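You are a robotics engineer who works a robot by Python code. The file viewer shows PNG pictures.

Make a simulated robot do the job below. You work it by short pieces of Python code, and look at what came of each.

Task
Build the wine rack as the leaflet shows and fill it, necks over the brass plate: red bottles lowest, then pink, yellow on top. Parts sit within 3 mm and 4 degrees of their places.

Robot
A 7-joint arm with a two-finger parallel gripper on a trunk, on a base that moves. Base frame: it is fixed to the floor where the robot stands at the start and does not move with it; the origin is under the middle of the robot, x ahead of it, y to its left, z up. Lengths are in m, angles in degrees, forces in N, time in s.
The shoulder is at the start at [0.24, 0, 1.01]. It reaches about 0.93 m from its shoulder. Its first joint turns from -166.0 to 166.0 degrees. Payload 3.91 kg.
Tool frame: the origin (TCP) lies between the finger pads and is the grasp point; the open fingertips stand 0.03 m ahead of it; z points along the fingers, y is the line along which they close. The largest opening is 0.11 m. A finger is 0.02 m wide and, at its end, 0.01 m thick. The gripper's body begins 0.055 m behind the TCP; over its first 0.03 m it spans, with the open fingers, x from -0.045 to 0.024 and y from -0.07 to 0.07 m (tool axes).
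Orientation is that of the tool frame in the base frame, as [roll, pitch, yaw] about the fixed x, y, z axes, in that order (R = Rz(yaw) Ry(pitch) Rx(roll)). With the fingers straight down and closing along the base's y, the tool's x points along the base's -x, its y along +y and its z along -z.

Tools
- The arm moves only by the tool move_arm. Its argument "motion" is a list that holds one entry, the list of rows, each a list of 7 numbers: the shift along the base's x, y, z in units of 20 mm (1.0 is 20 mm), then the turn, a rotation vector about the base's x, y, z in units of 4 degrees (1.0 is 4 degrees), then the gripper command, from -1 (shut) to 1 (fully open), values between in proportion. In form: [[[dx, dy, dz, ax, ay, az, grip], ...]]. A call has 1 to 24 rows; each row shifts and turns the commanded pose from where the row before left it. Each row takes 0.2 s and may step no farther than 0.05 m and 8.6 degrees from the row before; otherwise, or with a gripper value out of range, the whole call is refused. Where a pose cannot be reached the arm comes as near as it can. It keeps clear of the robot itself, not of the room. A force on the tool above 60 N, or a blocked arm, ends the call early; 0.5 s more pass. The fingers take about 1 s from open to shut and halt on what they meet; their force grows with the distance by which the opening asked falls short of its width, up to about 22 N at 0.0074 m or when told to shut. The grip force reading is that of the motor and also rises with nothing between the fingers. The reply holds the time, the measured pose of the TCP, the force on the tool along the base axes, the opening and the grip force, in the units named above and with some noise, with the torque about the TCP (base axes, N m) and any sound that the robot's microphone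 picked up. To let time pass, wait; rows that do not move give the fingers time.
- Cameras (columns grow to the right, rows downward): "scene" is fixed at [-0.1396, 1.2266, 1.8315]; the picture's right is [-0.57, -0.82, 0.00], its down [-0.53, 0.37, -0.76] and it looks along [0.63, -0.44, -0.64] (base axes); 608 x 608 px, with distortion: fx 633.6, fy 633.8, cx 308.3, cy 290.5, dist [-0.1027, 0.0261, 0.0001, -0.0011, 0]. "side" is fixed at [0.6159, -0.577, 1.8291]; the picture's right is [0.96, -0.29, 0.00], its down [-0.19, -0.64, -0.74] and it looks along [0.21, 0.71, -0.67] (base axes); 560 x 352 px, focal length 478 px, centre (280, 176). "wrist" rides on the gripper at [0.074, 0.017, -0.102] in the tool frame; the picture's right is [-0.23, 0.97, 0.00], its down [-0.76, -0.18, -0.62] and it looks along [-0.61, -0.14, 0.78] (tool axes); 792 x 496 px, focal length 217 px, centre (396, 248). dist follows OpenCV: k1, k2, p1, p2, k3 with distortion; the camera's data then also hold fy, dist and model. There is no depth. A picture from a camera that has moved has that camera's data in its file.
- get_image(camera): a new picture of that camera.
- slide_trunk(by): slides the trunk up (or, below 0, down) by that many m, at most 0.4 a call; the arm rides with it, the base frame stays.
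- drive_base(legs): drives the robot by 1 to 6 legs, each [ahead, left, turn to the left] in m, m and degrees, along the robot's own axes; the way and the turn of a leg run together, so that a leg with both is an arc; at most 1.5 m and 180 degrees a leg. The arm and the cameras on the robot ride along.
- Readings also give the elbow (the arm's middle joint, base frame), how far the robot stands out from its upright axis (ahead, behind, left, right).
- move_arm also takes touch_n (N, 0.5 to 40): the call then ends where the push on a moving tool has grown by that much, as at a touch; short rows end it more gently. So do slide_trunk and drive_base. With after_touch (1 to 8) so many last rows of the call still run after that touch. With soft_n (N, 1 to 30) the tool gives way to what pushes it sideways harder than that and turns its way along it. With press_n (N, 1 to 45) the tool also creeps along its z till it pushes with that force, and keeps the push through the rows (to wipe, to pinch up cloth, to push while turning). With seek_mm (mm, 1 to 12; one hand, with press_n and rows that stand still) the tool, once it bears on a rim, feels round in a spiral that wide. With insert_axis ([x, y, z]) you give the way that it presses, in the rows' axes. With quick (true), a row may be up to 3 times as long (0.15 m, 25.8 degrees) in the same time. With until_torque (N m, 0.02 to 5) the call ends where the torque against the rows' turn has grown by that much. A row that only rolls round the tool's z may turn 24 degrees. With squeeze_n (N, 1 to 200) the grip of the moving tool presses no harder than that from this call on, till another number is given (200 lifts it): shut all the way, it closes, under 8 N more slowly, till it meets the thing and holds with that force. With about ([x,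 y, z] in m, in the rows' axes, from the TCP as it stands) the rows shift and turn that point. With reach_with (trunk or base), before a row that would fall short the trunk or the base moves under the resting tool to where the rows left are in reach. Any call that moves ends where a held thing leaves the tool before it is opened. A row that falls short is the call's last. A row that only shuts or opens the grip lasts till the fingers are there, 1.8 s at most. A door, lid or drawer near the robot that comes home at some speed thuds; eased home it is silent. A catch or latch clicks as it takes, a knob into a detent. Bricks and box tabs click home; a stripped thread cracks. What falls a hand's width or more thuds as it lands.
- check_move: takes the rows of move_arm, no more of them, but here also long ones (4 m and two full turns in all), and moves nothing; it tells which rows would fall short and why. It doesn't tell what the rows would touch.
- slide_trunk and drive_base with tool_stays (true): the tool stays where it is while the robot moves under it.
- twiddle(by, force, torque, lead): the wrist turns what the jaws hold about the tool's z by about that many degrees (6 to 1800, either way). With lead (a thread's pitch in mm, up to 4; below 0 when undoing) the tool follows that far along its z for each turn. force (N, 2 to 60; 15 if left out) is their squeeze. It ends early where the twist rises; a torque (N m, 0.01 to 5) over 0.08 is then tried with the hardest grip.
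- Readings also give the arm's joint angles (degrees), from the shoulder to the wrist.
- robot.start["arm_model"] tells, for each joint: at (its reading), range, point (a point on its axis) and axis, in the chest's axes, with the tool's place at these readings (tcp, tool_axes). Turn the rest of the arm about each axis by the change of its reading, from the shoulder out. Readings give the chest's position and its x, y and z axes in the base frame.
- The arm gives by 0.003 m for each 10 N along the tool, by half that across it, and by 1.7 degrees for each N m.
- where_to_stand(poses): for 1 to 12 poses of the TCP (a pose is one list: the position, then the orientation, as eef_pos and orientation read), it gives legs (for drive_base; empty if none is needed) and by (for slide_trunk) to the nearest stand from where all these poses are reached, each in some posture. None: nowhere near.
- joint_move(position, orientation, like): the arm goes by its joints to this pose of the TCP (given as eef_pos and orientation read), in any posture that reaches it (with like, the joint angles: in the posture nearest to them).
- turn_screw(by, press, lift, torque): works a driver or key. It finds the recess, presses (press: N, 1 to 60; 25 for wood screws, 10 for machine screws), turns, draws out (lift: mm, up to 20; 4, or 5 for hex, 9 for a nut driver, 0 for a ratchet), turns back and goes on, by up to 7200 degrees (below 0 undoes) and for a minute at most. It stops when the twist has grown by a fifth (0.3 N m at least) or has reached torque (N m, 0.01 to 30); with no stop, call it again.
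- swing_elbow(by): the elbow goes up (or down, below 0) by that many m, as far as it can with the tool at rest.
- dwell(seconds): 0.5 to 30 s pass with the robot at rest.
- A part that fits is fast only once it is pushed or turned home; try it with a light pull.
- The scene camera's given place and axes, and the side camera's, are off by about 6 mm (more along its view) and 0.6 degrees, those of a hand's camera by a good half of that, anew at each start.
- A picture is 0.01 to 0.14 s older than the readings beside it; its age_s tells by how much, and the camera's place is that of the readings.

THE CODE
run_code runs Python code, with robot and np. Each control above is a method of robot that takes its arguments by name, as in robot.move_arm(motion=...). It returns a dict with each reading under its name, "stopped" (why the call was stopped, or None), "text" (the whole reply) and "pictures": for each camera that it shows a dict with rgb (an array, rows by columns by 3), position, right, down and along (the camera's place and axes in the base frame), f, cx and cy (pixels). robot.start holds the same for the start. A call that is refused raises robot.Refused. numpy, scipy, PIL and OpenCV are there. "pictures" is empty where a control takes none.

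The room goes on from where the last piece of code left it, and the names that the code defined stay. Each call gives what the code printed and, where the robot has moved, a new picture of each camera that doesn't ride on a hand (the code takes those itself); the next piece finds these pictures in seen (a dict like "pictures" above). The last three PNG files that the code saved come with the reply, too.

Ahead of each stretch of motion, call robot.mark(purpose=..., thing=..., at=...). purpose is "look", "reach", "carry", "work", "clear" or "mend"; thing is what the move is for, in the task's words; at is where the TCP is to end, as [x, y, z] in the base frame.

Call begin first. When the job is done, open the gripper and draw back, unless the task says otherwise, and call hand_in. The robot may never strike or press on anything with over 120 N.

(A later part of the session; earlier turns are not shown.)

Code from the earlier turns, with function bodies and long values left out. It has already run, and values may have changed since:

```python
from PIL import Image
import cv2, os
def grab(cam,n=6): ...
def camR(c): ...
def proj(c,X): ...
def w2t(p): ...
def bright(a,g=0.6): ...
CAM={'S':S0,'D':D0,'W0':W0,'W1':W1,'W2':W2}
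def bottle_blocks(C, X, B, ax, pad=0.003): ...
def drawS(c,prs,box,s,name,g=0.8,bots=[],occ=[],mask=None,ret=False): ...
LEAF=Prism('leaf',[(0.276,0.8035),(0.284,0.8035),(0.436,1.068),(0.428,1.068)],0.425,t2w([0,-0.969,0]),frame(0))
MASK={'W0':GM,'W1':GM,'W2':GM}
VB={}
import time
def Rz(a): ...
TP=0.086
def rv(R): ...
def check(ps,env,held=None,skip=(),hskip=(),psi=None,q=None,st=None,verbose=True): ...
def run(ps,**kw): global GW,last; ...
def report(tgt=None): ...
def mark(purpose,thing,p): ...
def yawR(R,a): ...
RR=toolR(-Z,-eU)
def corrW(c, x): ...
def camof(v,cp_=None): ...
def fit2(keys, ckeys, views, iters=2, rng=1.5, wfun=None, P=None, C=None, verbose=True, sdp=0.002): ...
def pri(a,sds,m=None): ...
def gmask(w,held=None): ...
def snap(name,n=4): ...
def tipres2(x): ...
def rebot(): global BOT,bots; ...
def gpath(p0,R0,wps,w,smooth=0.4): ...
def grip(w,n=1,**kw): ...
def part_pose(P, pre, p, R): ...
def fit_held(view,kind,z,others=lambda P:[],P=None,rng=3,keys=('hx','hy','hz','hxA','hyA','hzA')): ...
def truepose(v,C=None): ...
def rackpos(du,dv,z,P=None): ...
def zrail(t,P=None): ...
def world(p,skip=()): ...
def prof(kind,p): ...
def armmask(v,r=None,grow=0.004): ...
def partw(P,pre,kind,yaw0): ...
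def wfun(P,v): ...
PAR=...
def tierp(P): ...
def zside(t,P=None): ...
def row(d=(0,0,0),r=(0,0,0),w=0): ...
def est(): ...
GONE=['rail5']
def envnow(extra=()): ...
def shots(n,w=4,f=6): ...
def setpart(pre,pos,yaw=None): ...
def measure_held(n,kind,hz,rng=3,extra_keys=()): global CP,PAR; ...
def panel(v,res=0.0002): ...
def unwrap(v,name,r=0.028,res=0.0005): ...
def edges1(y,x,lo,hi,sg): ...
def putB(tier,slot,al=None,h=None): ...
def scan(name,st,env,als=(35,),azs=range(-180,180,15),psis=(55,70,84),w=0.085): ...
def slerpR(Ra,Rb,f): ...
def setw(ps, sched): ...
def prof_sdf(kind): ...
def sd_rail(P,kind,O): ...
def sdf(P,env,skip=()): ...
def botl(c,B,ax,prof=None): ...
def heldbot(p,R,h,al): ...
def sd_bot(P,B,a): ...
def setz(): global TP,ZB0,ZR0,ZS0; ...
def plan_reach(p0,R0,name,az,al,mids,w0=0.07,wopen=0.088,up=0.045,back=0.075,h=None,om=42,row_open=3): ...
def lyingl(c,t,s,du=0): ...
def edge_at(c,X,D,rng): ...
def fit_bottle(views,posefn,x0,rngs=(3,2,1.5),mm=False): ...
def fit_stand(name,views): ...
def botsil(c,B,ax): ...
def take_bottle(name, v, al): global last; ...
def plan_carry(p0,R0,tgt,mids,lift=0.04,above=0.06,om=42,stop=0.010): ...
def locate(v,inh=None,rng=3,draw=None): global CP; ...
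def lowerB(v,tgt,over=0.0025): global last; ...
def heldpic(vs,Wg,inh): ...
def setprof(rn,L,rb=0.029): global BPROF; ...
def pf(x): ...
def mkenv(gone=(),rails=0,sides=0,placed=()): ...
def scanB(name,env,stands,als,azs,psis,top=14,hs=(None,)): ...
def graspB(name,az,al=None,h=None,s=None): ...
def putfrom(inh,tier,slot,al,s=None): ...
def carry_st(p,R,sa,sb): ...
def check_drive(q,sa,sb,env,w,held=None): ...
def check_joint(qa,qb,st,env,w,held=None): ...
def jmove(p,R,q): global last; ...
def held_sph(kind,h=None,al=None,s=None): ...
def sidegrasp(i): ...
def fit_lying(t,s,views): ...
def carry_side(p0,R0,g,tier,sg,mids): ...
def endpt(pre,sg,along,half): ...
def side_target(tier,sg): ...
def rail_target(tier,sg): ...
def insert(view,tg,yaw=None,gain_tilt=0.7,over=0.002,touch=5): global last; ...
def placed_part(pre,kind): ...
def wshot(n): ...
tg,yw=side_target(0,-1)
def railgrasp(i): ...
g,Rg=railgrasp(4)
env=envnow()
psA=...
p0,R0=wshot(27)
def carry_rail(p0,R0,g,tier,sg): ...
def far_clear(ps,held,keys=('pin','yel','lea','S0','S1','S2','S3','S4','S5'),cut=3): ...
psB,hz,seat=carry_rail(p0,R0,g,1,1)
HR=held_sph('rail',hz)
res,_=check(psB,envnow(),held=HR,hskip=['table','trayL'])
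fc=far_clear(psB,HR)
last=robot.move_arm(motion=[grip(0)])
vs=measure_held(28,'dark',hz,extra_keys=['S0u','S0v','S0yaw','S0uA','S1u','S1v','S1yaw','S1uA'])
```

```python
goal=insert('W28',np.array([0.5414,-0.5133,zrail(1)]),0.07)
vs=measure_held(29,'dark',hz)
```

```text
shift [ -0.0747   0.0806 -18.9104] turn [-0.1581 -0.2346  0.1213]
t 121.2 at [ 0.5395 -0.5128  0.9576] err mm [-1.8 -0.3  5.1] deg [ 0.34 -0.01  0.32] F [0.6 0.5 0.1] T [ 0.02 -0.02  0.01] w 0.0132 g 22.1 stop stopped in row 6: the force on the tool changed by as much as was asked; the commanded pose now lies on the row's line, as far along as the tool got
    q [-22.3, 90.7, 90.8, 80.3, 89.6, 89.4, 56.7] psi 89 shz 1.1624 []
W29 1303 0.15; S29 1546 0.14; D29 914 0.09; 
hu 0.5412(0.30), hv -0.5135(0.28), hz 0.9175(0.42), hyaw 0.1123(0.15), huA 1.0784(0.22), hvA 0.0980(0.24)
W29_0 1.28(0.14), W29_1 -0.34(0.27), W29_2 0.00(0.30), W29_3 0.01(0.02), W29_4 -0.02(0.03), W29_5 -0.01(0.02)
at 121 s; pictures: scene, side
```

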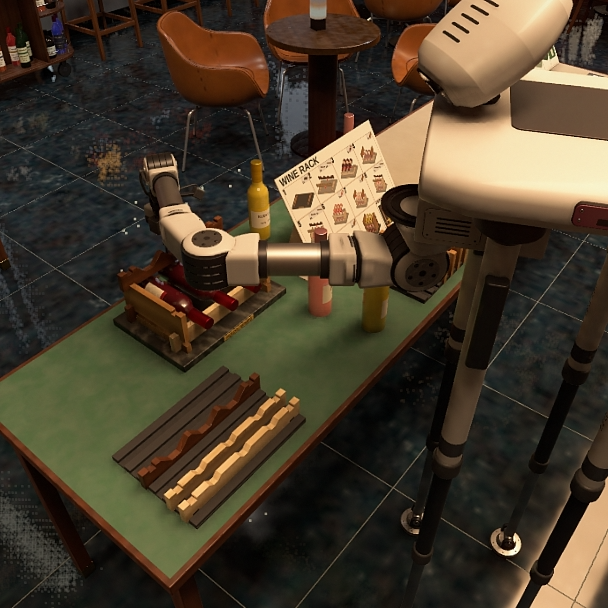

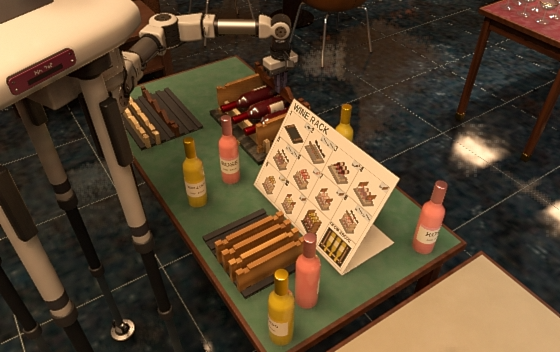

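```python
import inspect
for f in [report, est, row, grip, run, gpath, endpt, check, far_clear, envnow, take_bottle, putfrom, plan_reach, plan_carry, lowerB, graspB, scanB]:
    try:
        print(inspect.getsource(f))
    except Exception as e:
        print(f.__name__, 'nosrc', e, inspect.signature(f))
print({k:round(v,4) for k,v in PAR.items()})
drawS(camof('S29'),wfun(PAR,'S29'),(100,230,190,320),10,'a.png',g=0.7,bots=VB['S29'],occ=[LEAF],mask=MASK['S29'])
Image.fromarray(CAM['W29']['rgb'].astype(np.uint8)).resize((1584,992),Image.LANCZOS).save('b.png')
```

```text
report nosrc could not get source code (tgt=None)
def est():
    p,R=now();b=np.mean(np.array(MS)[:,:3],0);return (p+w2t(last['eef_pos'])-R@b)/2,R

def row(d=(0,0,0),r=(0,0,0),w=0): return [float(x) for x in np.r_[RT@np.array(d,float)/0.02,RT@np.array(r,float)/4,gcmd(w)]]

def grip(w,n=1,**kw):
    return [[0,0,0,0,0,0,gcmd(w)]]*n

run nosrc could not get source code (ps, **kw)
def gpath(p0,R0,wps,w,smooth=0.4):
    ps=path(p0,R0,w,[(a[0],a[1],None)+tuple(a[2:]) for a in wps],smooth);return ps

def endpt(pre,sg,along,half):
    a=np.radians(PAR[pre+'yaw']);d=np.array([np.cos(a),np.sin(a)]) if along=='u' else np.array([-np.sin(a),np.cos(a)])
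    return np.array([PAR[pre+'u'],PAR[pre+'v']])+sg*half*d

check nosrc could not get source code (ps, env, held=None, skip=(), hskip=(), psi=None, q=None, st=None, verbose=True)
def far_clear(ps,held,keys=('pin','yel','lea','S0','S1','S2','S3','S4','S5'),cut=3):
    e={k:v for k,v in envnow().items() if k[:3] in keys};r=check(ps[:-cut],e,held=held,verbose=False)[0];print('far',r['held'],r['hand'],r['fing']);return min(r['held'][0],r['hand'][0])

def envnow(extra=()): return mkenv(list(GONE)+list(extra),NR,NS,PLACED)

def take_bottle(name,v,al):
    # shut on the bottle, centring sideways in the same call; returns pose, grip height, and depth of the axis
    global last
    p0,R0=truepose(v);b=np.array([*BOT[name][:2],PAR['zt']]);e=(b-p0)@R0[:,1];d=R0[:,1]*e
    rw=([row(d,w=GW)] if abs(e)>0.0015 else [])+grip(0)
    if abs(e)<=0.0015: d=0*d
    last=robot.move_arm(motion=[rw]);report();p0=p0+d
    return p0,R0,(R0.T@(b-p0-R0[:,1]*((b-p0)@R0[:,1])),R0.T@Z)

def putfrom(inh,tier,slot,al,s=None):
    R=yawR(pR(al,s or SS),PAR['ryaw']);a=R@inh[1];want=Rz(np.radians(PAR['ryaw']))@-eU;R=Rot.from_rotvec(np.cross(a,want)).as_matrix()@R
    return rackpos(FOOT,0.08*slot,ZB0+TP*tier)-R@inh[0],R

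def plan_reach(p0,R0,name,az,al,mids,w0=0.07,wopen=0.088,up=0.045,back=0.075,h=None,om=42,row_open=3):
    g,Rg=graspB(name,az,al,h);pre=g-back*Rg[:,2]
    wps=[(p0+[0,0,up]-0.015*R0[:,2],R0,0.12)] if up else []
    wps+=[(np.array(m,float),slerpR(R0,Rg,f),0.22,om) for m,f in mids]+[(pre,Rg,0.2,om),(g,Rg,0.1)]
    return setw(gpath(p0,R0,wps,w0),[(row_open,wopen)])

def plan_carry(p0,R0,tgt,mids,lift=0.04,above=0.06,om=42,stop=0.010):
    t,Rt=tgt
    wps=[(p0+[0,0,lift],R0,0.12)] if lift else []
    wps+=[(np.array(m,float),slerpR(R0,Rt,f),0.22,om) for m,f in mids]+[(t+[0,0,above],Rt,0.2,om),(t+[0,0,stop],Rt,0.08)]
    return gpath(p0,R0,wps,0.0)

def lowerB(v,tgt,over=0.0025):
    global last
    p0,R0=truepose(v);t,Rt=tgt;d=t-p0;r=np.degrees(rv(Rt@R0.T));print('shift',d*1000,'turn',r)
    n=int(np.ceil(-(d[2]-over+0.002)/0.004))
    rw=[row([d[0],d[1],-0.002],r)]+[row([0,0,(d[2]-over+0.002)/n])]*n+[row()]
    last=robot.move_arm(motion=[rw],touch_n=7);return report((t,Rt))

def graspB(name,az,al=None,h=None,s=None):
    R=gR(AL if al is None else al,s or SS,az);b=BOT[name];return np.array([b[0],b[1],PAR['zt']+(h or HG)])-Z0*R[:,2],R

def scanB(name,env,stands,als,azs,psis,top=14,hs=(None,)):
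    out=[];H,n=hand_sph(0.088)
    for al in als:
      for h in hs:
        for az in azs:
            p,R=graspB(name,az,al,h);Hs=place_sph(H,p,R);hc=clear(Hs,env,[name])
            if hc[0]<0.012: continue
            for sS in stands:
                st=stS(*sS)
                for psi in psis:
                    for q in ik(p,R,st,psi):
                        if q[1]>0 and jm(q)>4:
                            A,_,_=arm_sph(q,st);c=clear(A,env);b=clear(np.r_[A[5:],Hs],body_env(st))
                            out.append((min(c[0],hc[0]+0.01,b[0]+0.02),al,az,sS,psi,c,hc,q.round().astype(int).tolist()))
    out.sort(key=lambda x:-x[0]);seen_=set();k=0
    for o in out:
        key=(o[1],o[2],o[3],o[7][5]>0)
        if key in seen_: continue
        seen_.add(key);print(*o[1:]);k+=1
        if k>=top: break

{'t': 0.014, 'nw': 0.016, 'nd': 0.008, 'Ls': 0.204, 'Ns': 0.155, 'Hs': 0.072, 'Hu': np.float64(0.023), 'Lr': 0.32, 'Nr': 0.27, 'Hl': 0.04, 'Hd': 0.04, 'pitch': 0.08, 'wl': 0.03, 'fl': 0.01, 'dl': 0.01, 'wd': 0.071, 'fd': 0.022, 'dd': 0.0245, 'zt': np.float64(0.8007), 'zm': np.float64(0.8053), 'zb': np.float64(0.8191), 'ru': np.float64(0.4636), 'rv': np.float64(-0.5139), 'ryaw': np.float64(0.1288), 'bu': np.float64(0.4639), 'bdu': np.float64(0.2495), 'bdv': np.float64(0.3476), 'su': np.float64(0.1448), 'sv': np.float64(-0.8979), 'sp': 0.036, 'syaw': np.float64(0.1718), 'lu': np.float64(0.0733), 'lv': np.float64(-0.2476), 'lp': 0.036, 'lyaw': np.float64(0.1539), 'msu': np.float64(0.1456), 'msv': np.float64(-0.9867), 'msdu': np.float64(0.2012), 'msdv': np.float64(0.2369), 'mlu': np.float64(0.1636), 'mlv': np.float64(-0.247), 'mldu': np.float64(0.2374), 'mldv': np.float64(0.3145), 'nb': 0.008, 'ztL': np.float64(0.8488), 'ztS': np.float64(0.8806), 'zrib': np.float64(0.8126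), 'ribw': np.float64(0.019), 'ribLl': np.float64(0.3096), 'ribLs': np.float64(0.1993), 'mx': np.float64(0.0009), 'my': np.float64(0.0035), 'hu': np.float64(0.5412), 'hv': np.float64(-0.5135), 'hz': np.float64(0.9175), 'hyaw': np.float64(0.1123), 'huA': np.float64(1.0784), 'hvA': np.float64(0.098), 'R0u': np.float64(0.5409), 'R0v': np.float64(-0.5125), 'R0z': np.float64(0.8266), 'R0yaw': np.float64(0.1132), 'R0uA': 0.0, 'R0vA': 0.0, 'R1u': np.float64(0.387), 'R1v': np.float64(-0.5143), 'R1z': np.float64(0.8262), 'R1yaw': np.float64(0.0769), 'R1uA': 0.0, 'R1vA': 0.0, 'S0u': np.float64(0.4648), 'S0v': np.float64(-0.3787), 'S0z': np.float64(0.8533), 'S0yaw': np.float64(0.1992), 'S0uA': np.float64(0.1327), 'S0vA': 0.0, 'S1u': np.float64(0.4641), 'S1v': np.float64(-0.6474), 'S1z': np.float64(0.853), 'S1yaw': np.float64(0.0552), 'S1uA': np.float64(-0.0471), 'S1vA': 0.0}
at 121 s; pictures: a.png, b.png
```

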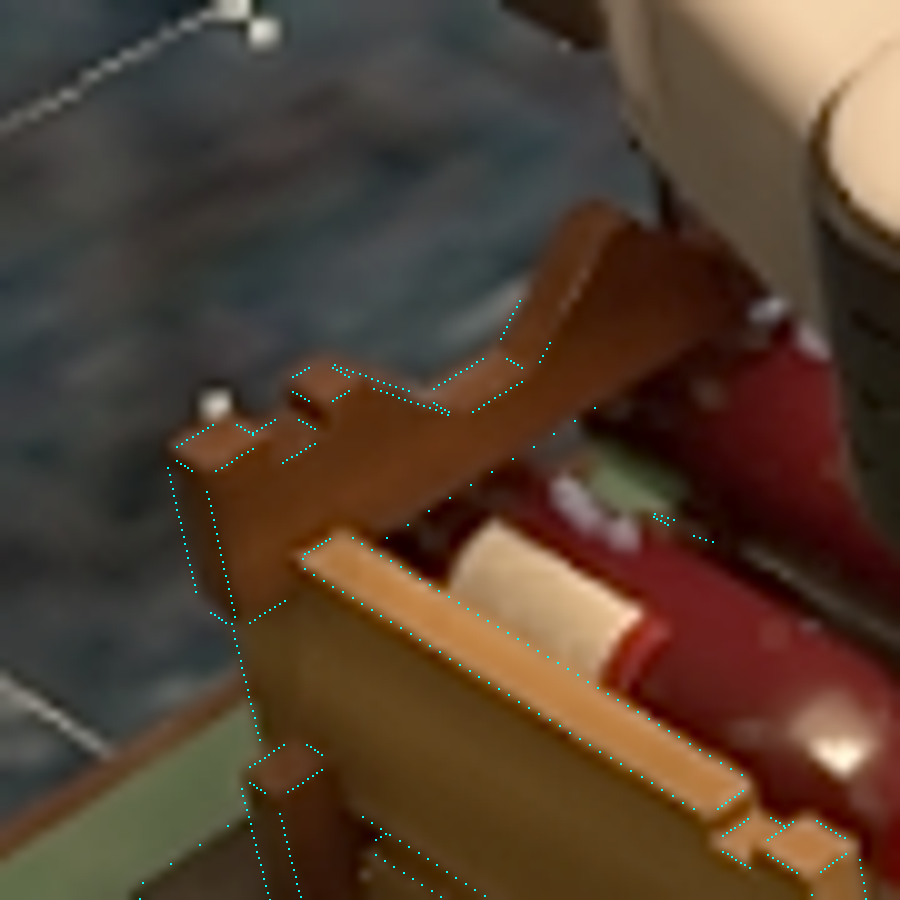

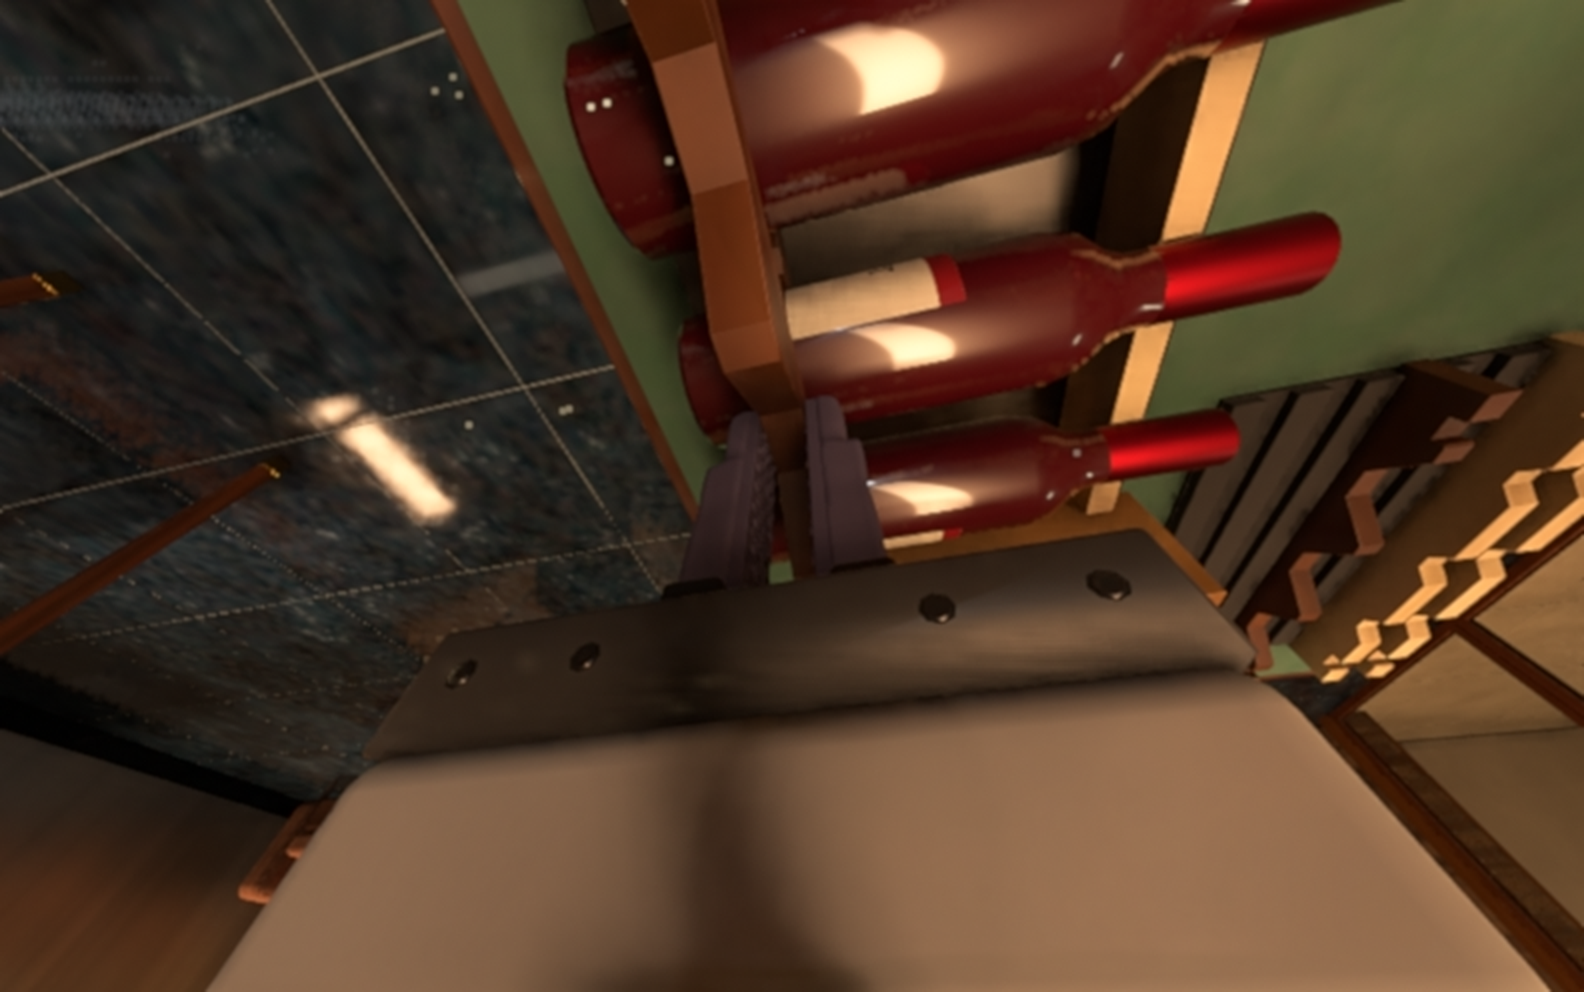

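```python
print(last['text'])
p,R=truepose('W29');print(p,np.degrees(rv(R@yawR(RR,PAR['ryaw']).T)))
print(hz, PAR['hz'], zrail(1))
```

```text
time_s: 121.2
eef_pos: [1.0354, 0.8084, 0.9582]
orientation: [-179.8, 0.5, -73.0]
contact_force: [0.4, 0.6, 0.1]
ft_torque: [0.02, -0.01, 0.01]
gripper_width: 0.0132
grasp_force: 22.1
joint angles: [-22.3, 90.7, 90.8, 80.3, 89.6, 89.4, 56.7]
elbow: [0.6819, 0.8746, 1.168]
joints allow a turn about the tool's z of: [110.0, -230.0]
trunk travel left (down, up): [-0.677, 0.005]
robot x, y, heading: [0.3124, 0.408, 41.6]
stands out: [0.869, 0.34, 0.34, 0.34]
chest position: [0.4145, 0.5006, 1.1624]
chest axes: [[0.7469, 0.6649, 0.0001], [-0.6649, 0.7469, 0.0], [-0.0001, 0.0, 1.0]]
stopped in row 6: the force on the tool changed by as much as was asked; the commanded pose now lies on the row's line, as far along as the tool got
[ 0.5408 -0.5131  0.9576] [ 0.3724 -0.1658  0.3471]
0.039013777714047015 0.917509829045825 0.9128021123198441
at 121 s; pictures: none, as the robot has not moved
```

```python
p0,R0=truepose('W29')
mark('mend','dark rail',p0+[0.0007,0,-0.005])
rw=[row([0.0007,0,0.0005],[0,0,-0.27]),row()]+[row([0,0,-0.0024])]*3+[row()]
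last=robot.move_arm(motion=[rw],touch_n=5);report()
vs=measure_held(30,'dark',hz,extra_keys=['S0u','S0v','S1u','S1v'])
print({k:round(PAR[k],4) for k in ['hu','hv','hz','hyaw','huA','hvA','S0u','S0v','S1u','S1v']},zrail(1))
drawS(camof('S30'),wfun(PAR,'S30'),(100,170,300,370),5,'a.png',g=0.7,bots=VB['S30'],occ=[LEAF],mask=MASK['S30'])
```

```text
t 122.8 at [ 0.5419 -0.5134  0.9581] F [-0.1  1.  -1.1] T [ 0.04 -0.01 -0.09] w 0.0132 g 21.9 stop stopped in row 5: the force on the tool changed by as much as was asked; the commanded pose now lies on the row's line, as far along as the tool got
    q [-22.3, 90.6, 90.7, 80.1, 89.4, 89.3, 57.3] psi 89 shz 1.1624 []
W30 1302 0.15; S30 1545 0.14; D30 898 0.09; 
hu 0.5419(0.31), hv -0.5145(0.29), hz 0.9177(0.39), hyaw -0.0912(0.15), huA 0.7477(0.20), hvA 0.1314(0.24), S0u 0.4649(0.44), S0v -0.3788(0.21), S1u 0.4639(0.93), S1v -0.6475(0.62)
W30_0 -0.18(0.15), W30_1 -0.52(0.27), W30_2 0.16(0.31), W30_3 -0.01(0.02), W30_4 0.02(0.03), W30_5 0.05(0.02)
{'hu': np.float64(0.5419), 'hv': np.float64(-0.5145), 'hz': np.float64(0.9177), 'hyaw': np.float64(-0.0912), 'huA': np.float64(0.7477), 'hvA': np.float64(0.1314), 'S0u': np.float64(0.4649), 'S0v': np.float64(-0.3788), 'S1u': np.float64(0.4639), 'S1v': np.float64(-0.6475)} 0.9128021123198441
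at 123 s; pictures: scene, side, a.png
```

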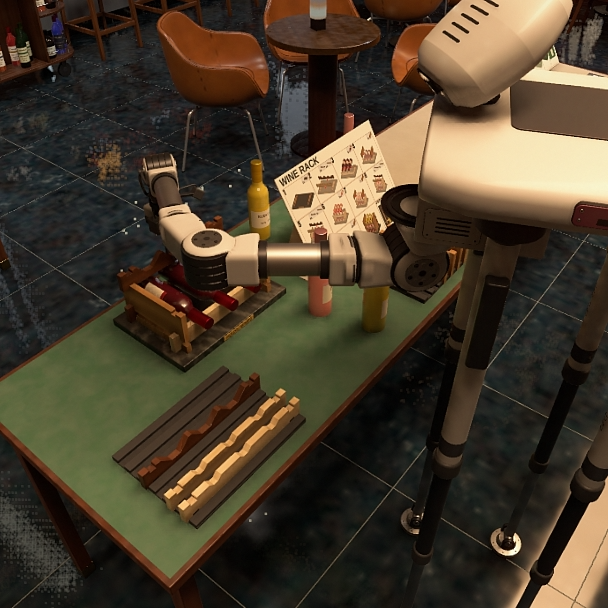

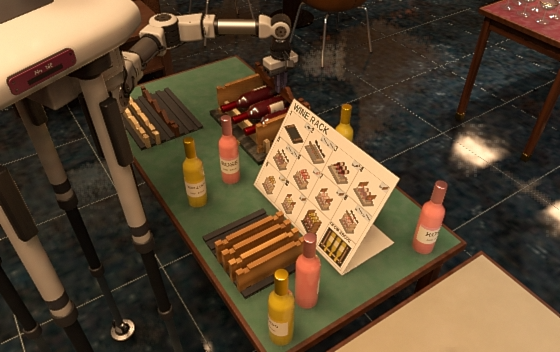

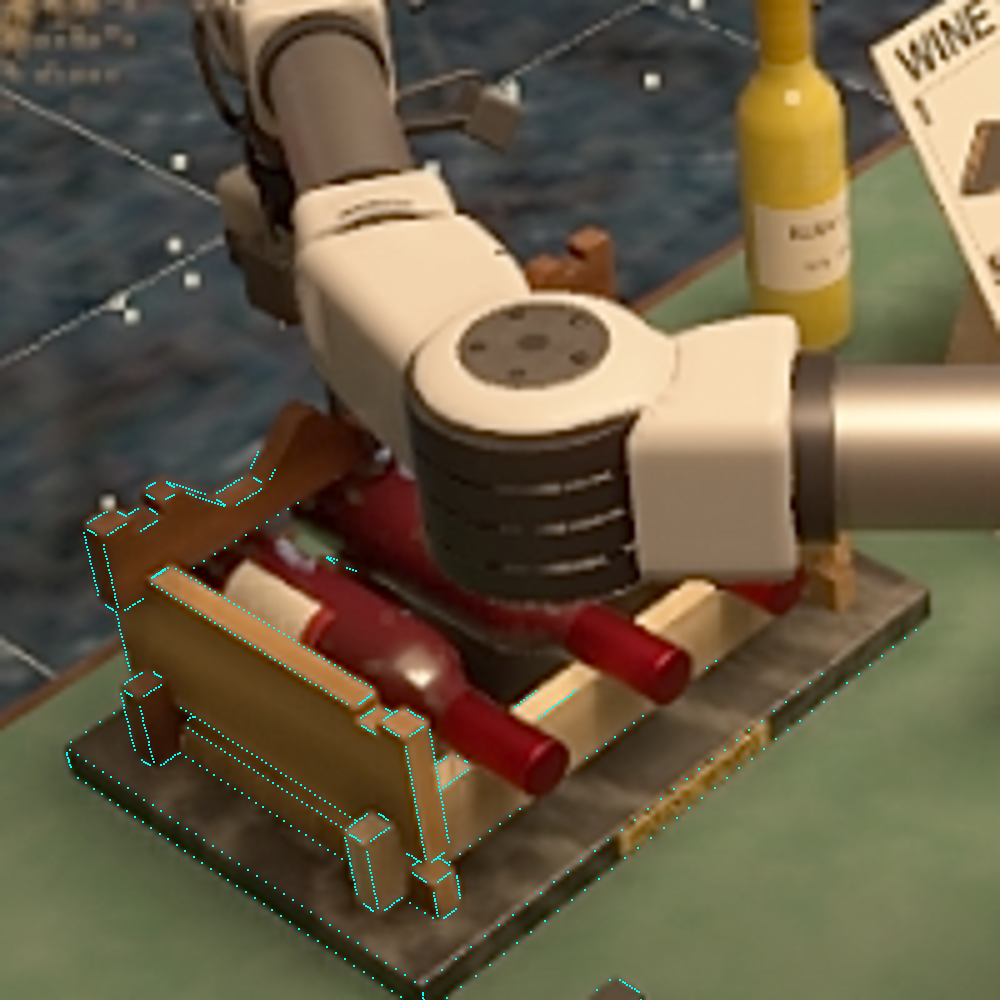

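```python
CAM['S30']=grab('scene',16);CAM['D30']=grab('side',16);snap('W30',10)
def tile(ims,name,horiz=True):
    W=sum(i.width for i in ims) if horiz else max(i.width for i in ims);H=max(i.height for i in ims) if horiz else sum(i.height for i in ims)
    o=Image.new('RGB',(W,H));x=0
    for i in ims:
        o.paste(i,(x,0) if horiz else (0,x));x+=i.width if horiz else i.height
    o.save(name)
a=drawS(camof('S30'),wfun(PAR,'S30'),(110,255,160,305),14,'t.png',g=0.6,bots=VB['S30'],occ=[LEAF]);a=Image.open('t.png').copy()
b=drawS(camof('S30'),wfun(PAR,'S30'),(195,200,245,250),14,'t.png',g=0.6,bots=VB['S30'],occ=[LEAF]);b=Image.open('t.png').copy()
tile([a,b],'a.png')
drawS(camof('D30'),wfun(PAR,'D30'),(205,60,325,170),10,'b.png',g=0.6,bots=VB['D30'],occ=[LEAF])
drawS(camof('W30'),wfun(PAR,'W30'),(270,0,720,340),3.4,'c.png',g=0.6,bots=VB['W30'],occ=[LEAF],mask=MASK['W30'])
```

```text
at 123 s; pictures: a.png, b.png, c.png
```

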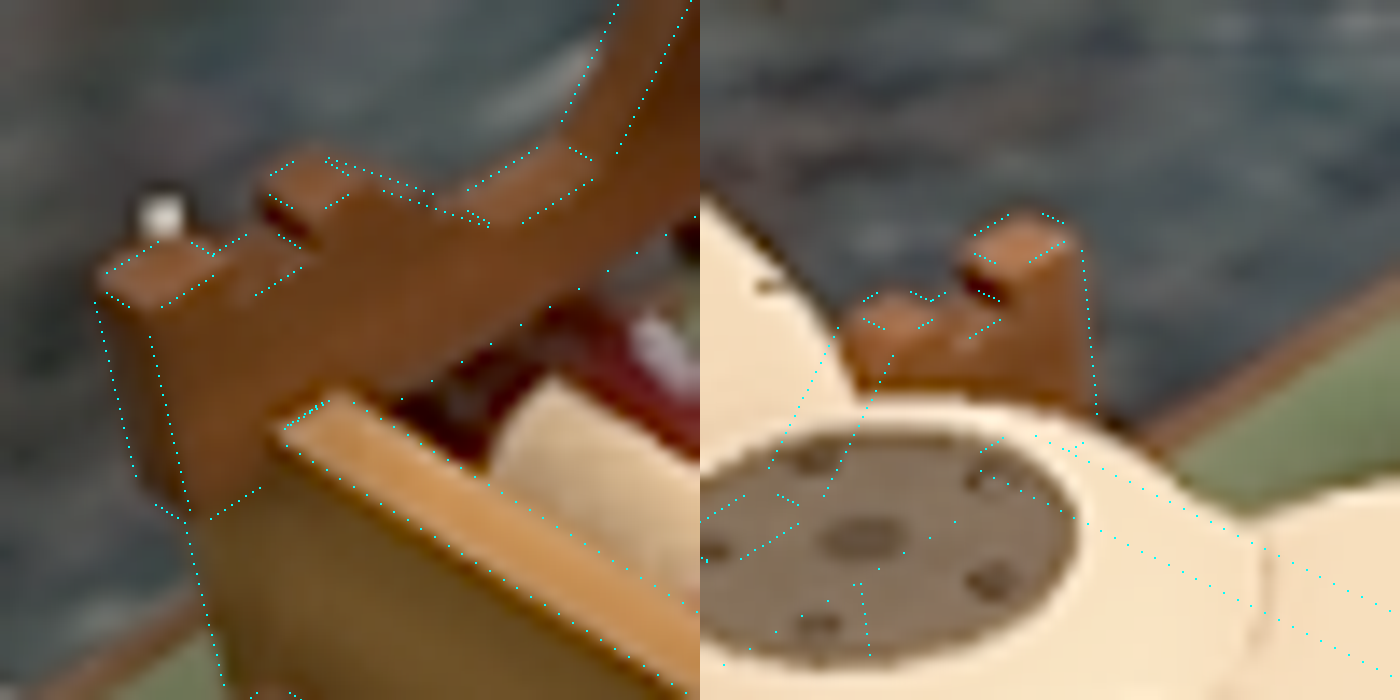

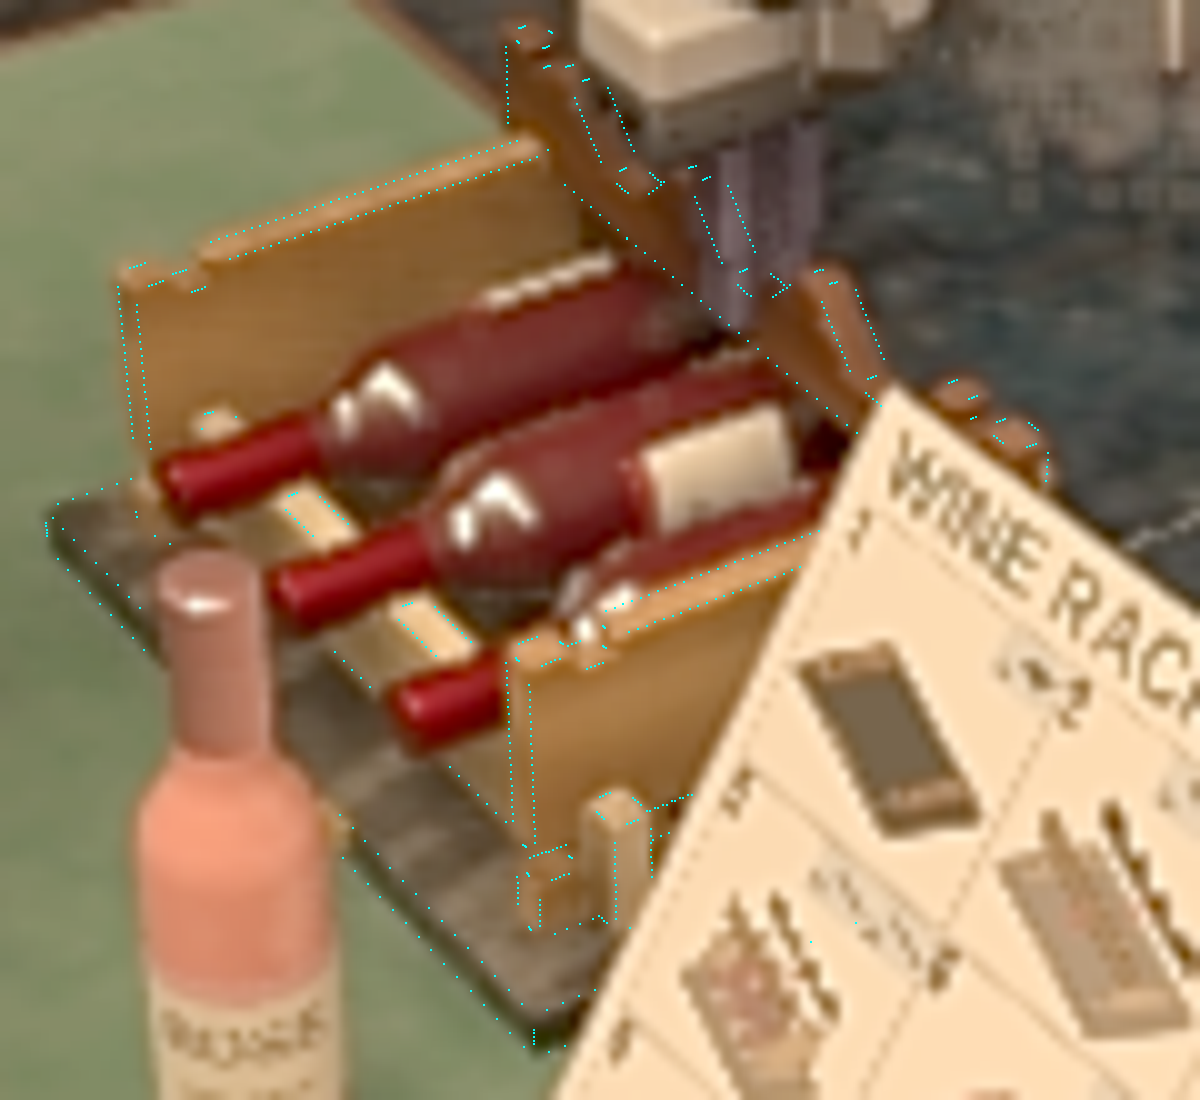

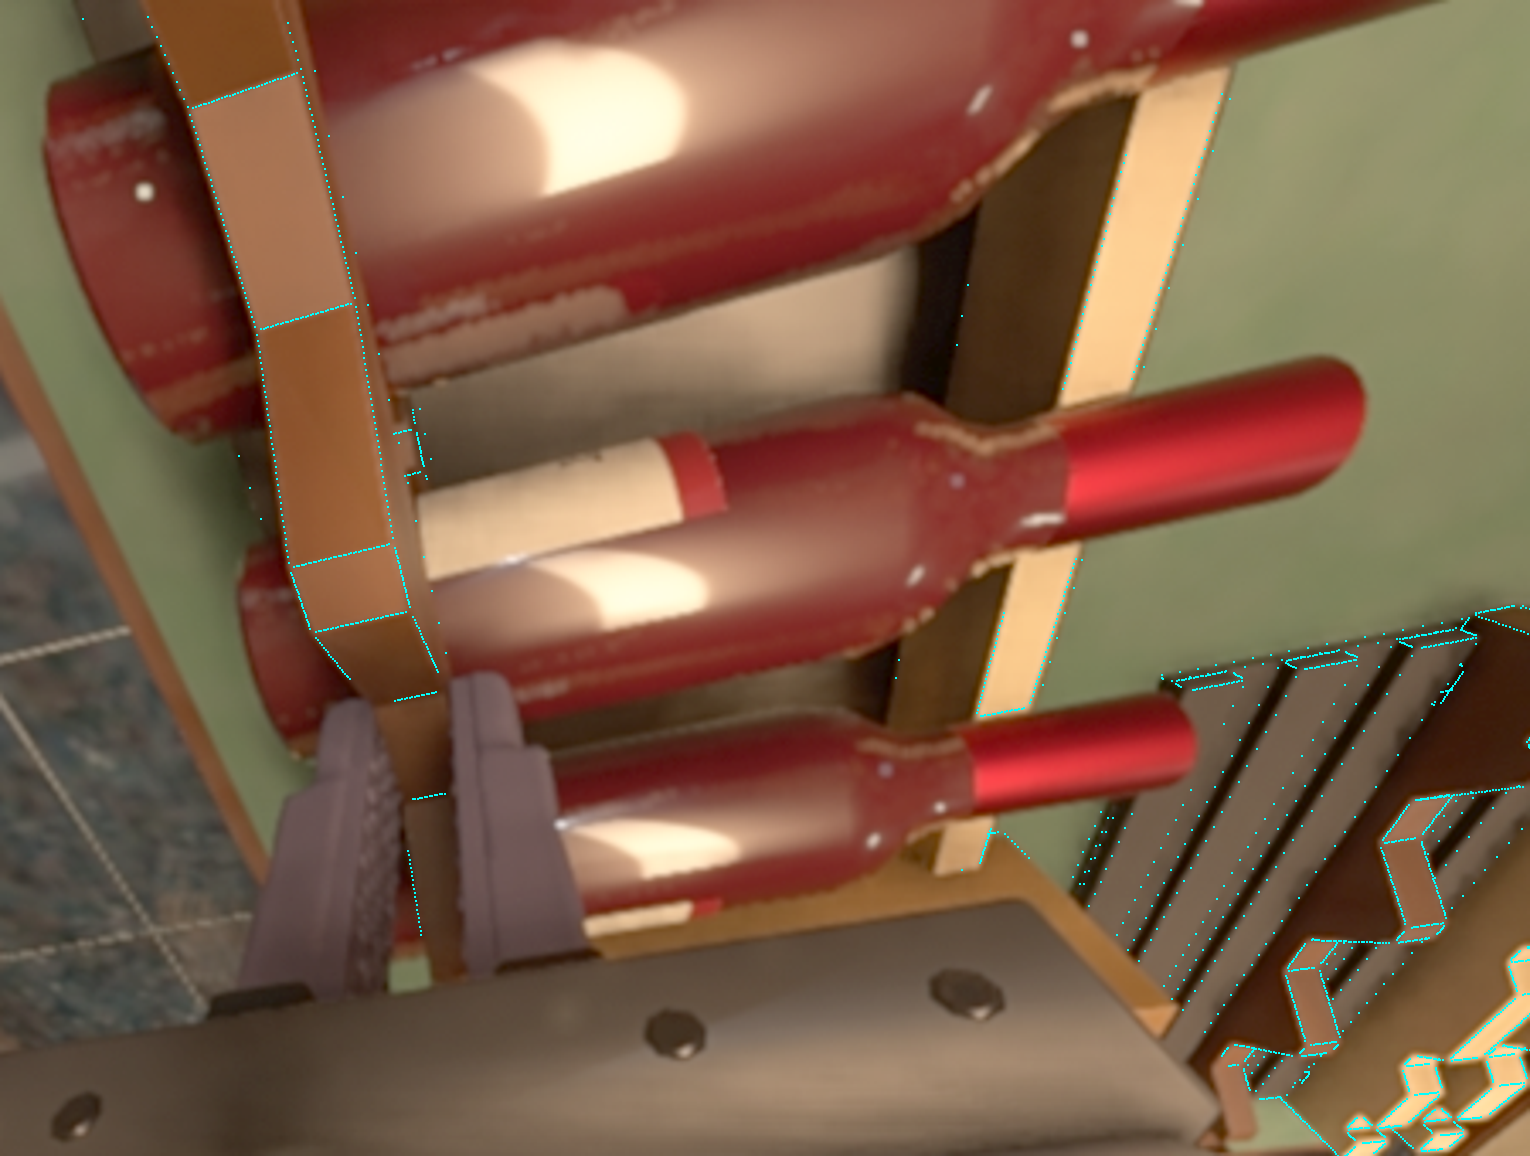

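```python
from matplotlib.path import Path as MPath
```

```text
Traceback (most recent call last):
  File "code87", line 2, in <module>
    from matplotlib.path import Path as MPath
ModuleNotFoundError: No module named 'matplotlib'
at 123 s; pictures: none, as the robot has not moved
```

```python
print(prof('dark',PAR));print(prof('side',PAR));print(prof('run',PAR))
```

```text
[(-0.16, 0), (-0.14300000000000002, 0), (-0.14300000000000002, 0.008), (-0.127, 0.008), (-0.127, 0), (0.127, 0), (0.127, 0.008), (0.14300000000000002, 0.008), (0.14300000000000002, 0), (0.16, 0), (0.16, np.float64(0.04343595672397149)), (0.14300000000000002, np.float64(0.04343595672397149)), (0.14300000000000002, np.float64(0.03543595672397149)), (0.127, np.float64(0.03543595672397149)), (0.127, np.float64(0.04343595672397149)), (0.11549999999999999, np.float64(0.04343595672397149)), (0.091, np.float64(0.01893595672397149)), (0.069, np.float64(0.01893595672397149)), (0.044500000000000005, np.float64(0.04343595672397149)), (0.0355, np.float64(0.04343595672397149)), (0.011, np.float64(0.01893595672397149)), (-0.011, np.float64(0.01893595672397149)), (-0.0355, np.float64(0.04343595672397149)), (-0.044500000000000005, np.float64(0.04343595672397149)), (-0.069, np.float64(0.01893595672397149)), (-0.091, np.float64(0.01893595672397149)), (-0.11549999999999999, np.float64(0.04343595672397149)), (-0.127, np.float64(0.04343595672397149)), (-0.127, np.float64(0.03543595672397149)), (-0.14300000000000002, np.float64(0.03543595672397149)), (-0.14300000000000002, np.float64(0.04343595672397149)), (-0.16, np.float64(0.04343595672397149))]
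[(-0.102, 0), (-0.08549999999999999, 0), (-0.08549999999999999, 0.008), (-0.0695, 0.008), (-0.0695, 0), (0.0695, 0), (0.0695, 0.008), (0.08549999999999999, 0.008), (0.08549999999999999, 0), (0.102, 0), (0.102, np.float64(0.07527564535428521)), (0.08549999999999999, np.float64(0.07527564535428521)), (0.08549999999999999, np.float64(0.06727564535428521)), (0.0695, np.float64(0.06727564535428521)), (0.0695, np.float64(0.07527564535428521)), (-0.0695, np.float64(0.07527564535428521)), (-0.0695, np.float64(0.06727564535428521)), (-0.08549999999999999, np.float64(0.06727564535428521)), (-0.08549999999999999, np.float64(0.07527564535428521)), (-0.102, np.float64(0.07527564535428521))]
[(-0.102, 0), (0.102, 0), (0.102, np.float64(0.023015336761971164)), (0.08549999999999999, np.float64(0.023015336761971164)), (0.08549999999999999, np.float64(0.015015336761971164)), (0.0695, np.float64(0.015015336761971164)), (0.0695, np.float64(0.023015336761971164)), (-0.0695, np.float64(0.023015336761971164)), (-0.0695, np.float64(0.015015336761971164)), (-0.08549999999999999, np.float64(0.015015336761971164)), (-0.08549999999999999, np.float64(0.023015336761971164)), (-0.102, np.float64(0.023015336761971164))]
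at 123 s; pictures: none, as the robot has not moved
```

```python
import scipy.sparse as sp
from scipy.sparse.linalg import splu
def rays(c,box,ss):
    x=box[0]+(np.arange((box[2]-box[0])*ss)+.5)/ss;y=box[1]+(np.arange((box[3]-box[1])*ss)+.5)/ss;xx,yy=np.meshgrid(x,y)
    xd=(xx-c['cx'])/c['f'];yd=(yy-c['cy'])/c.get('fy',c['f']);x,y=xd,yd
    if 'dist' in c:
        k1,k2,p1,p2,k3=c['dist']
        for _ in range(8):
            r2=x*x+y*y;g=1+k1*r2+k2*r2**2+k3*r2**3;x,y=(xd-2*p1*x*y-p2*(r2+2*x*x))/g,(yd-p1*(r2+2*y*y)-2*p2*x*y)/g
    return np.stack([x,y,np.ones_like(x)],-1)@camR(c)
def rprism(c,box,ss,Dr,pr):
    # depth and face class of one prism, by filling each face's polygon
    Hh,Ww=Dr.shape[:2];zb=np.full((Hh,Ww),9.,np.float32);cl=np.zeros((Hh,Ww),np.int16);C=c['position'];P=pr.prof;n=len(P);F=[]
    area=np.sum(P[:,0]*np.roll(P[:,1],-1)-np.roll(P[:,0],-1)*P[:,1]);o=np.sign(area)
    for sg in(-1,1): F.append((np.c_[P[:,0],np.full(n,sg*pr.t/2),P[:,1]],np.array([0,sg,0.]),1))
    for i in range(n):
        a,b=P[i],P[(i+1)%n];e=(b-a)/np.linalg.norm(b-a)
        F.append((np.array([[a[0],-pr.t/2,a[1]],[b[0],-pr.t/2,b[1]],[b[0],pr.t/2,b[1]],[a[0],pr.t/2,a[1]]]),o*np.array([e[1],0,-e[0]]),2+i))
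    for X,N,k in F:
        X=X@pr.A.T+pr.O;N=pr.A@N
        if N@(X[0]-C)>=0: continue
        X2=np.concatenate([np.linspace(X[i],X[(i+1)%len(X)],4,endpoint=False) for i in range(len(X))])
        uv=(proj(c,X2)-box[:2])*ss-0.5;x0,y0=np.maximum(np.floor(uv.min(0)).astype(int),0);x1,y1=np.minimum(np.ceil(uv.max(0)).astype(int)+1,[Ww,Hh])
        if x1<=x0 or y1<=y0: continue
        d=Dr[y0:y1,x0:x1];t=(N@(X[0]-C))/(d@N);q=(C-pr.O+d*t[...,None])@pr.A
        if k==1:
            ins=np.zeros(t.shape,bool)
            for i in range(n):
                a,b=P[i],P[(i+1)%n]
                if a[1]!=b[1]: ins^=((a[1]>q[...,2])!=(b[1]>q[...,2]))&(q[...,0]<(b[0]-a[0])*(q[...,2]-a[1])/(b[1]-a[1])+a[0])
        else:
            a,b=P[k-2],P[(k-1)%n];s=((q[...,0]-a[0])*(b-a)[0]+(q[...,2]-a[1])*(b-a)[1])/((b-a)@(b-a));ins=(s>=0)&(s<=1)&(np.abs(q[...,1])<=pr.t/2)
        ins&=t<zb[y0:y1,x0:x1];zb[y0:y1,x0:x1][ins]=t[ins];cl[y0:y1,x0:x1][ins]=k
    return zb,cl
def photofit(v,box,keys,P0=None,tie=None,names=None,psf=None,it=5,ss=8,out=None,extra_mask=None,grid=5,sd=0.002,verbose=True):
    P=dict(PAR if P0 is None else P0);c=camof(v);box=np.array(box);Dr=rays(c,box,ss);Hh,Ww=box[3]-box[1],box[2]-box[0]
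    img=c['rgb'][box[1]:box[3],box[0]:box[2]].reshape(-1,3).astype(float);psf=np.array(psf if psf is not None else PSF[v[0]],float)
    ok=np.ones((Hh,Ww),bool);ok[:3]=ok[-3:]=False;ok[:,:3]=ok[:,-3:]=False
    if extra_mask is not None: ok&=~extra_mask[box[1]:box[3],box[0]:box[2]].astype(bool)
    cache={}
    def ids(P):
        if tie: P=tie(dict(P))
        zb=np.full(Dr.shape[:2],8.,np.float32);I=np.zeros(Dr.shape[:2],np.int32)
        for j,pr in enumerate([x for x in wfun(P,v) if x.name in names]):
            key=(pr.name,pr.O.tobytes(),pr.A.tobytes(),pr.prof.tobytes(),pr.t)
            if key not in cache: cache[key]=rprism(c,box,ss,Dr,pr)
            z,k=cache[key];m=z<zb;zb[m]=z[m];I[m]=100*(j+1)+k[m]
        return I,zb
    I0,z0=ids(P if not tie else P)
    X=(c['position']+Dr*z0[...,None])[ss//2::ss,ss//2::ss].reshape(-1,3);hid=np.zeros(len(X),bool)
    for B,ax in VB[v]: hid|=bottle_blocks(c['position'],X,B,ax,0.006)
    hid|=LEAF.blocks(c['position'],X)
    fg=(I0[ss//2::ss,ss//2::ss]>0);hid=hid.reshape(Hh,Ww)&fg
    ok&=cv2.dilate(hid.astype(np.uint8),np.ones((3,3),np.uint8))==0;ok&=cv2.dilate(fg.astype(np.uint8),np.ones((5,5),np.uint8))>0;ok=ok.ravel()
    cls=np.unique(I0);yy,xx=np.mgrid[:Hh,:Ww];gx,gy=Ww//grid+2,Hh//grid+2;fx,fy=(xx%grid/grid).ravel(),(yy%grid/grid).ravel();ix,iy=(xx//grid).ravel(),(yy//grid).ravel();N=Hh*Ww
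    Bm=sp.csr_matrix((np.r_[(1-fx)*(1-fy),fx*(1-fy),(1-fx)*fy,fx*fy],(np.tile(np.arange(N),4),np.r_[iy*gx+ix,iy*gx+ix+1,(iy+1)*gx+ix,(iy+1)*gx+ix+1])),shape=(N,gx*gy))
    def cover(I,psf):
        L=[]
        for k in cls:
            m=(I==k).astype(np.float32).reshape(Hh*2,ss//2,Ww*2,ss//2).mean((1,3));m=cv2.GaussianBlur(m,(0,0),psf[0]*2).reshape(Hh,2,Ww,2).mean((1,3))
            L.append(((1+psf[1])*m-psf[1]*cv2.GaussianBlur(m,(0,0),psf[2])).ravel())
        return np.array(L)
    def design(Cv):
        Cv=np.where(np.abs(Cv)<1e-4,0,Cv)
        return sp.hstack([sp.csr_matrix(Cv.T)]+[sp.diags(Cv[i])@Bm for i in range(len(cls))]).tocsr()
    lam=np.r_[np.full(len(cls),1e-4),np.concatenate([np.full(gx*gy,0.01 if k==0 else 0.4) for k in cls])];w=ok*1.;sc=np.array([0.001 if k[-1] in'uvz' or k in('t','nd','nw','Hs','Hd','Hl') else 1 for k in keys]);x0=np.array([P[k] for k in keys])
    for n_ in range(it):
        I,_=ids(P);A=design(cover(I,psf));act=np.where(np.asarray(abs(A[ok]).sum(0)).ravel()>1e-3)[0];A=A[:,act]
        for _ in range(2):
            lu=splu((A.T@sp.diags(w)@A+sp.diags(lam[act])).tocsc());col=lu.solve(A.T@(w[:,None]*img));res=img-A@col;w=ok/(1+(res**2).mean(1)/36)
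        lu=splu((A.T@sp.diags(w)@A+sp.diags(lam[act])).tocsc());col=lu.solve(A.T@(w[:,None]*img));res=img-A@col;J=[]
        for k,s in zip(keys,sc):
            h=0.5 if s<1 else 0.2;Pp=dict(P);Pp[k]+=h*s;Pm=dict(P);Pm[k]-=h*s
            J.append((design(cover(ids(Pp)[0],psf)-cover(ids(Pm)[0],psf))[:,act]@col)/(2*h))
        for j in(0,1):
            e=np.eye(3)[j]*0.03;J.append((design(cover(I,psf+e)-cover(I,psf-e))[:,act]@col)/0.06)
        Jp=[j-A@lu.solve(A.T@(w[:,None]*j)) for j in J];Hs=np.array([[np.sum(w[:,None]*a*b) for b in J] for a in Jp])/100;gr=np.array([np.sum(w[:,None]*a*res) for a in J])/100
        pr_=np.r_[np.full(len(keys),1/(sd*1000)**2),4,4];dx=np.linalg.solve(Hs+np.diag(pr_),gr-pr_*np.r_[(np.array([P[k] for k in keys])-x0)/sc,0,0])
        for k,s,d in zip(keys,sc,dx): P[k]+=s*d
        psf[:2]+=np.clip(dx[-2:],-.15,.15);psf[0]=max(psf[0],0.2)
    s_=np.sqrt(np.diag(np.linalg.inv(Hs+np.diag(pr_))))
    if verbose: print(v,', '.join('%s %.4f(%.2f)'%(k,P[k],s) for k,s in zip(keys,s_)),'psf',psf.round(2),'rms %.1f'%np.sqrt(np.median((res[ok]**2).mean(1))))
    if out:
        f=lambda a:Image.fromarray(bright(np.clip(a,0,255).reshape(Hh,Ww,3).astype(np.uint8),0.7)).resize((Ww*6,Hh*6),Image.NEAREST)
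        tile([f(img),f(A@col*ok[:,None]),f((60+res*3)*ok[:,None])],out)
    return tie(dict(P)) if tie else P
PSF={'S':[0.5,0.5,1.2],'D':[0.5,0.3,1.2],'W':[0.5,0.3,1.2]}
def tieL(P):
    P['hz']=P['S0z']+TP-(zside(0)-zrail(0))+0.008-0.135*np.sin(np.radians(P['huA']));return P
print(tieL(dict(PAR))['hz'])
t0=time.time()
am=armmask('S30',grow=-0.004)
Pq=photofit('S30',(108,250,200,360),['hu','hv','S0u','S0v','S0yaw','R0u','R0v','R1u','R1v'],tie=tieL,names=['h','S0','R0','R1','runL','base'],out='a.png',extra_mask=am)
print(time.time()-t0)
```

```text
0.9188328489557004
S30 hu 0.5410(0.14), hv -0.5144(0.16), S0u 0.4652(0.13), S0v -0.3790(0.04), S0yaw 0.0721(0.04), R0u 0.5411(0.36), R0v -0.5133(0.29), R1u 0.3866(0.11), R1v -0.5135(0.15) psf [0.37 0.49 1.2 ] rms 1.4
46.22498178482056
at 123 s; pictures: a.png
```

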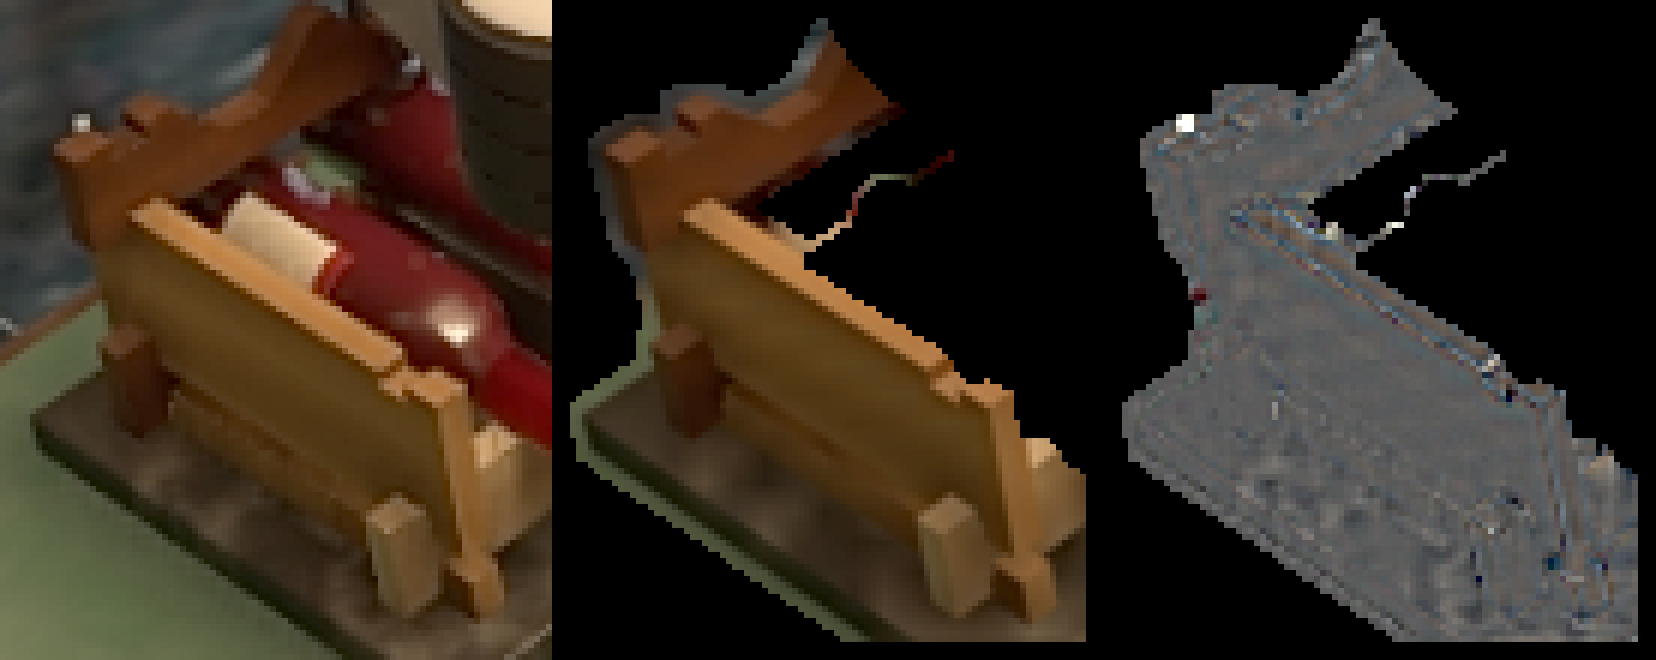

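```python
PSF['S']=[0.37,0.49,1.2]
t0=time.time()
amD=armmask('D30',grow=-0.004)
Pq2=photofit('D30',(210,56,280,122),['hu','hv','S0u','S0v'],P0=Pq,tie=tieL,names=['h','S0','R0','R1','runL','base'],out='a.png',extra_mask=amD,it=4)
def tieL2(P):
    P['hz']=P['S0z']+P['Hs']-0.008-0.135*np.sin(np.radians(P['huA']));return P
Pq3=photofit('S30',(108,250,200,360),['hu','hv','S0u','S0v','S0z','Hs','S0vA','S0uA'],P0=Pq,tie=tieL2,names=['h','S0','R0','R1','runL','base'],extra_mask=am,it=3)
print(time.time()-t0, w2t(camof('S30')['position']), w2t(camof('D30')['position']))
```

```text
D30 hu 0.5402(0.35), hv -0.5132(0.55), S0u 0.4642(0.43), S0v -0.3775(0.22) psf [0.57 0.71 1.2 ] rms 1.7
S30 hu 0.5410(0.75), hv -0.5144(0.50), S0u 0.4649(0.56), S0v -0.3787(0.41), S0z 0.8535(0.60), Hs 0.0747(0.34), S0vA 0.0019(0.06), S0uA 0.2556(0.15) psf [0.38 0.49 1.2 ] rms 1.5
40.271788597106934 [-0.4692  0.2325  1.8356] [-0.2551 -1.7217  1.8284]
at 123 s; pictures: a.png
```

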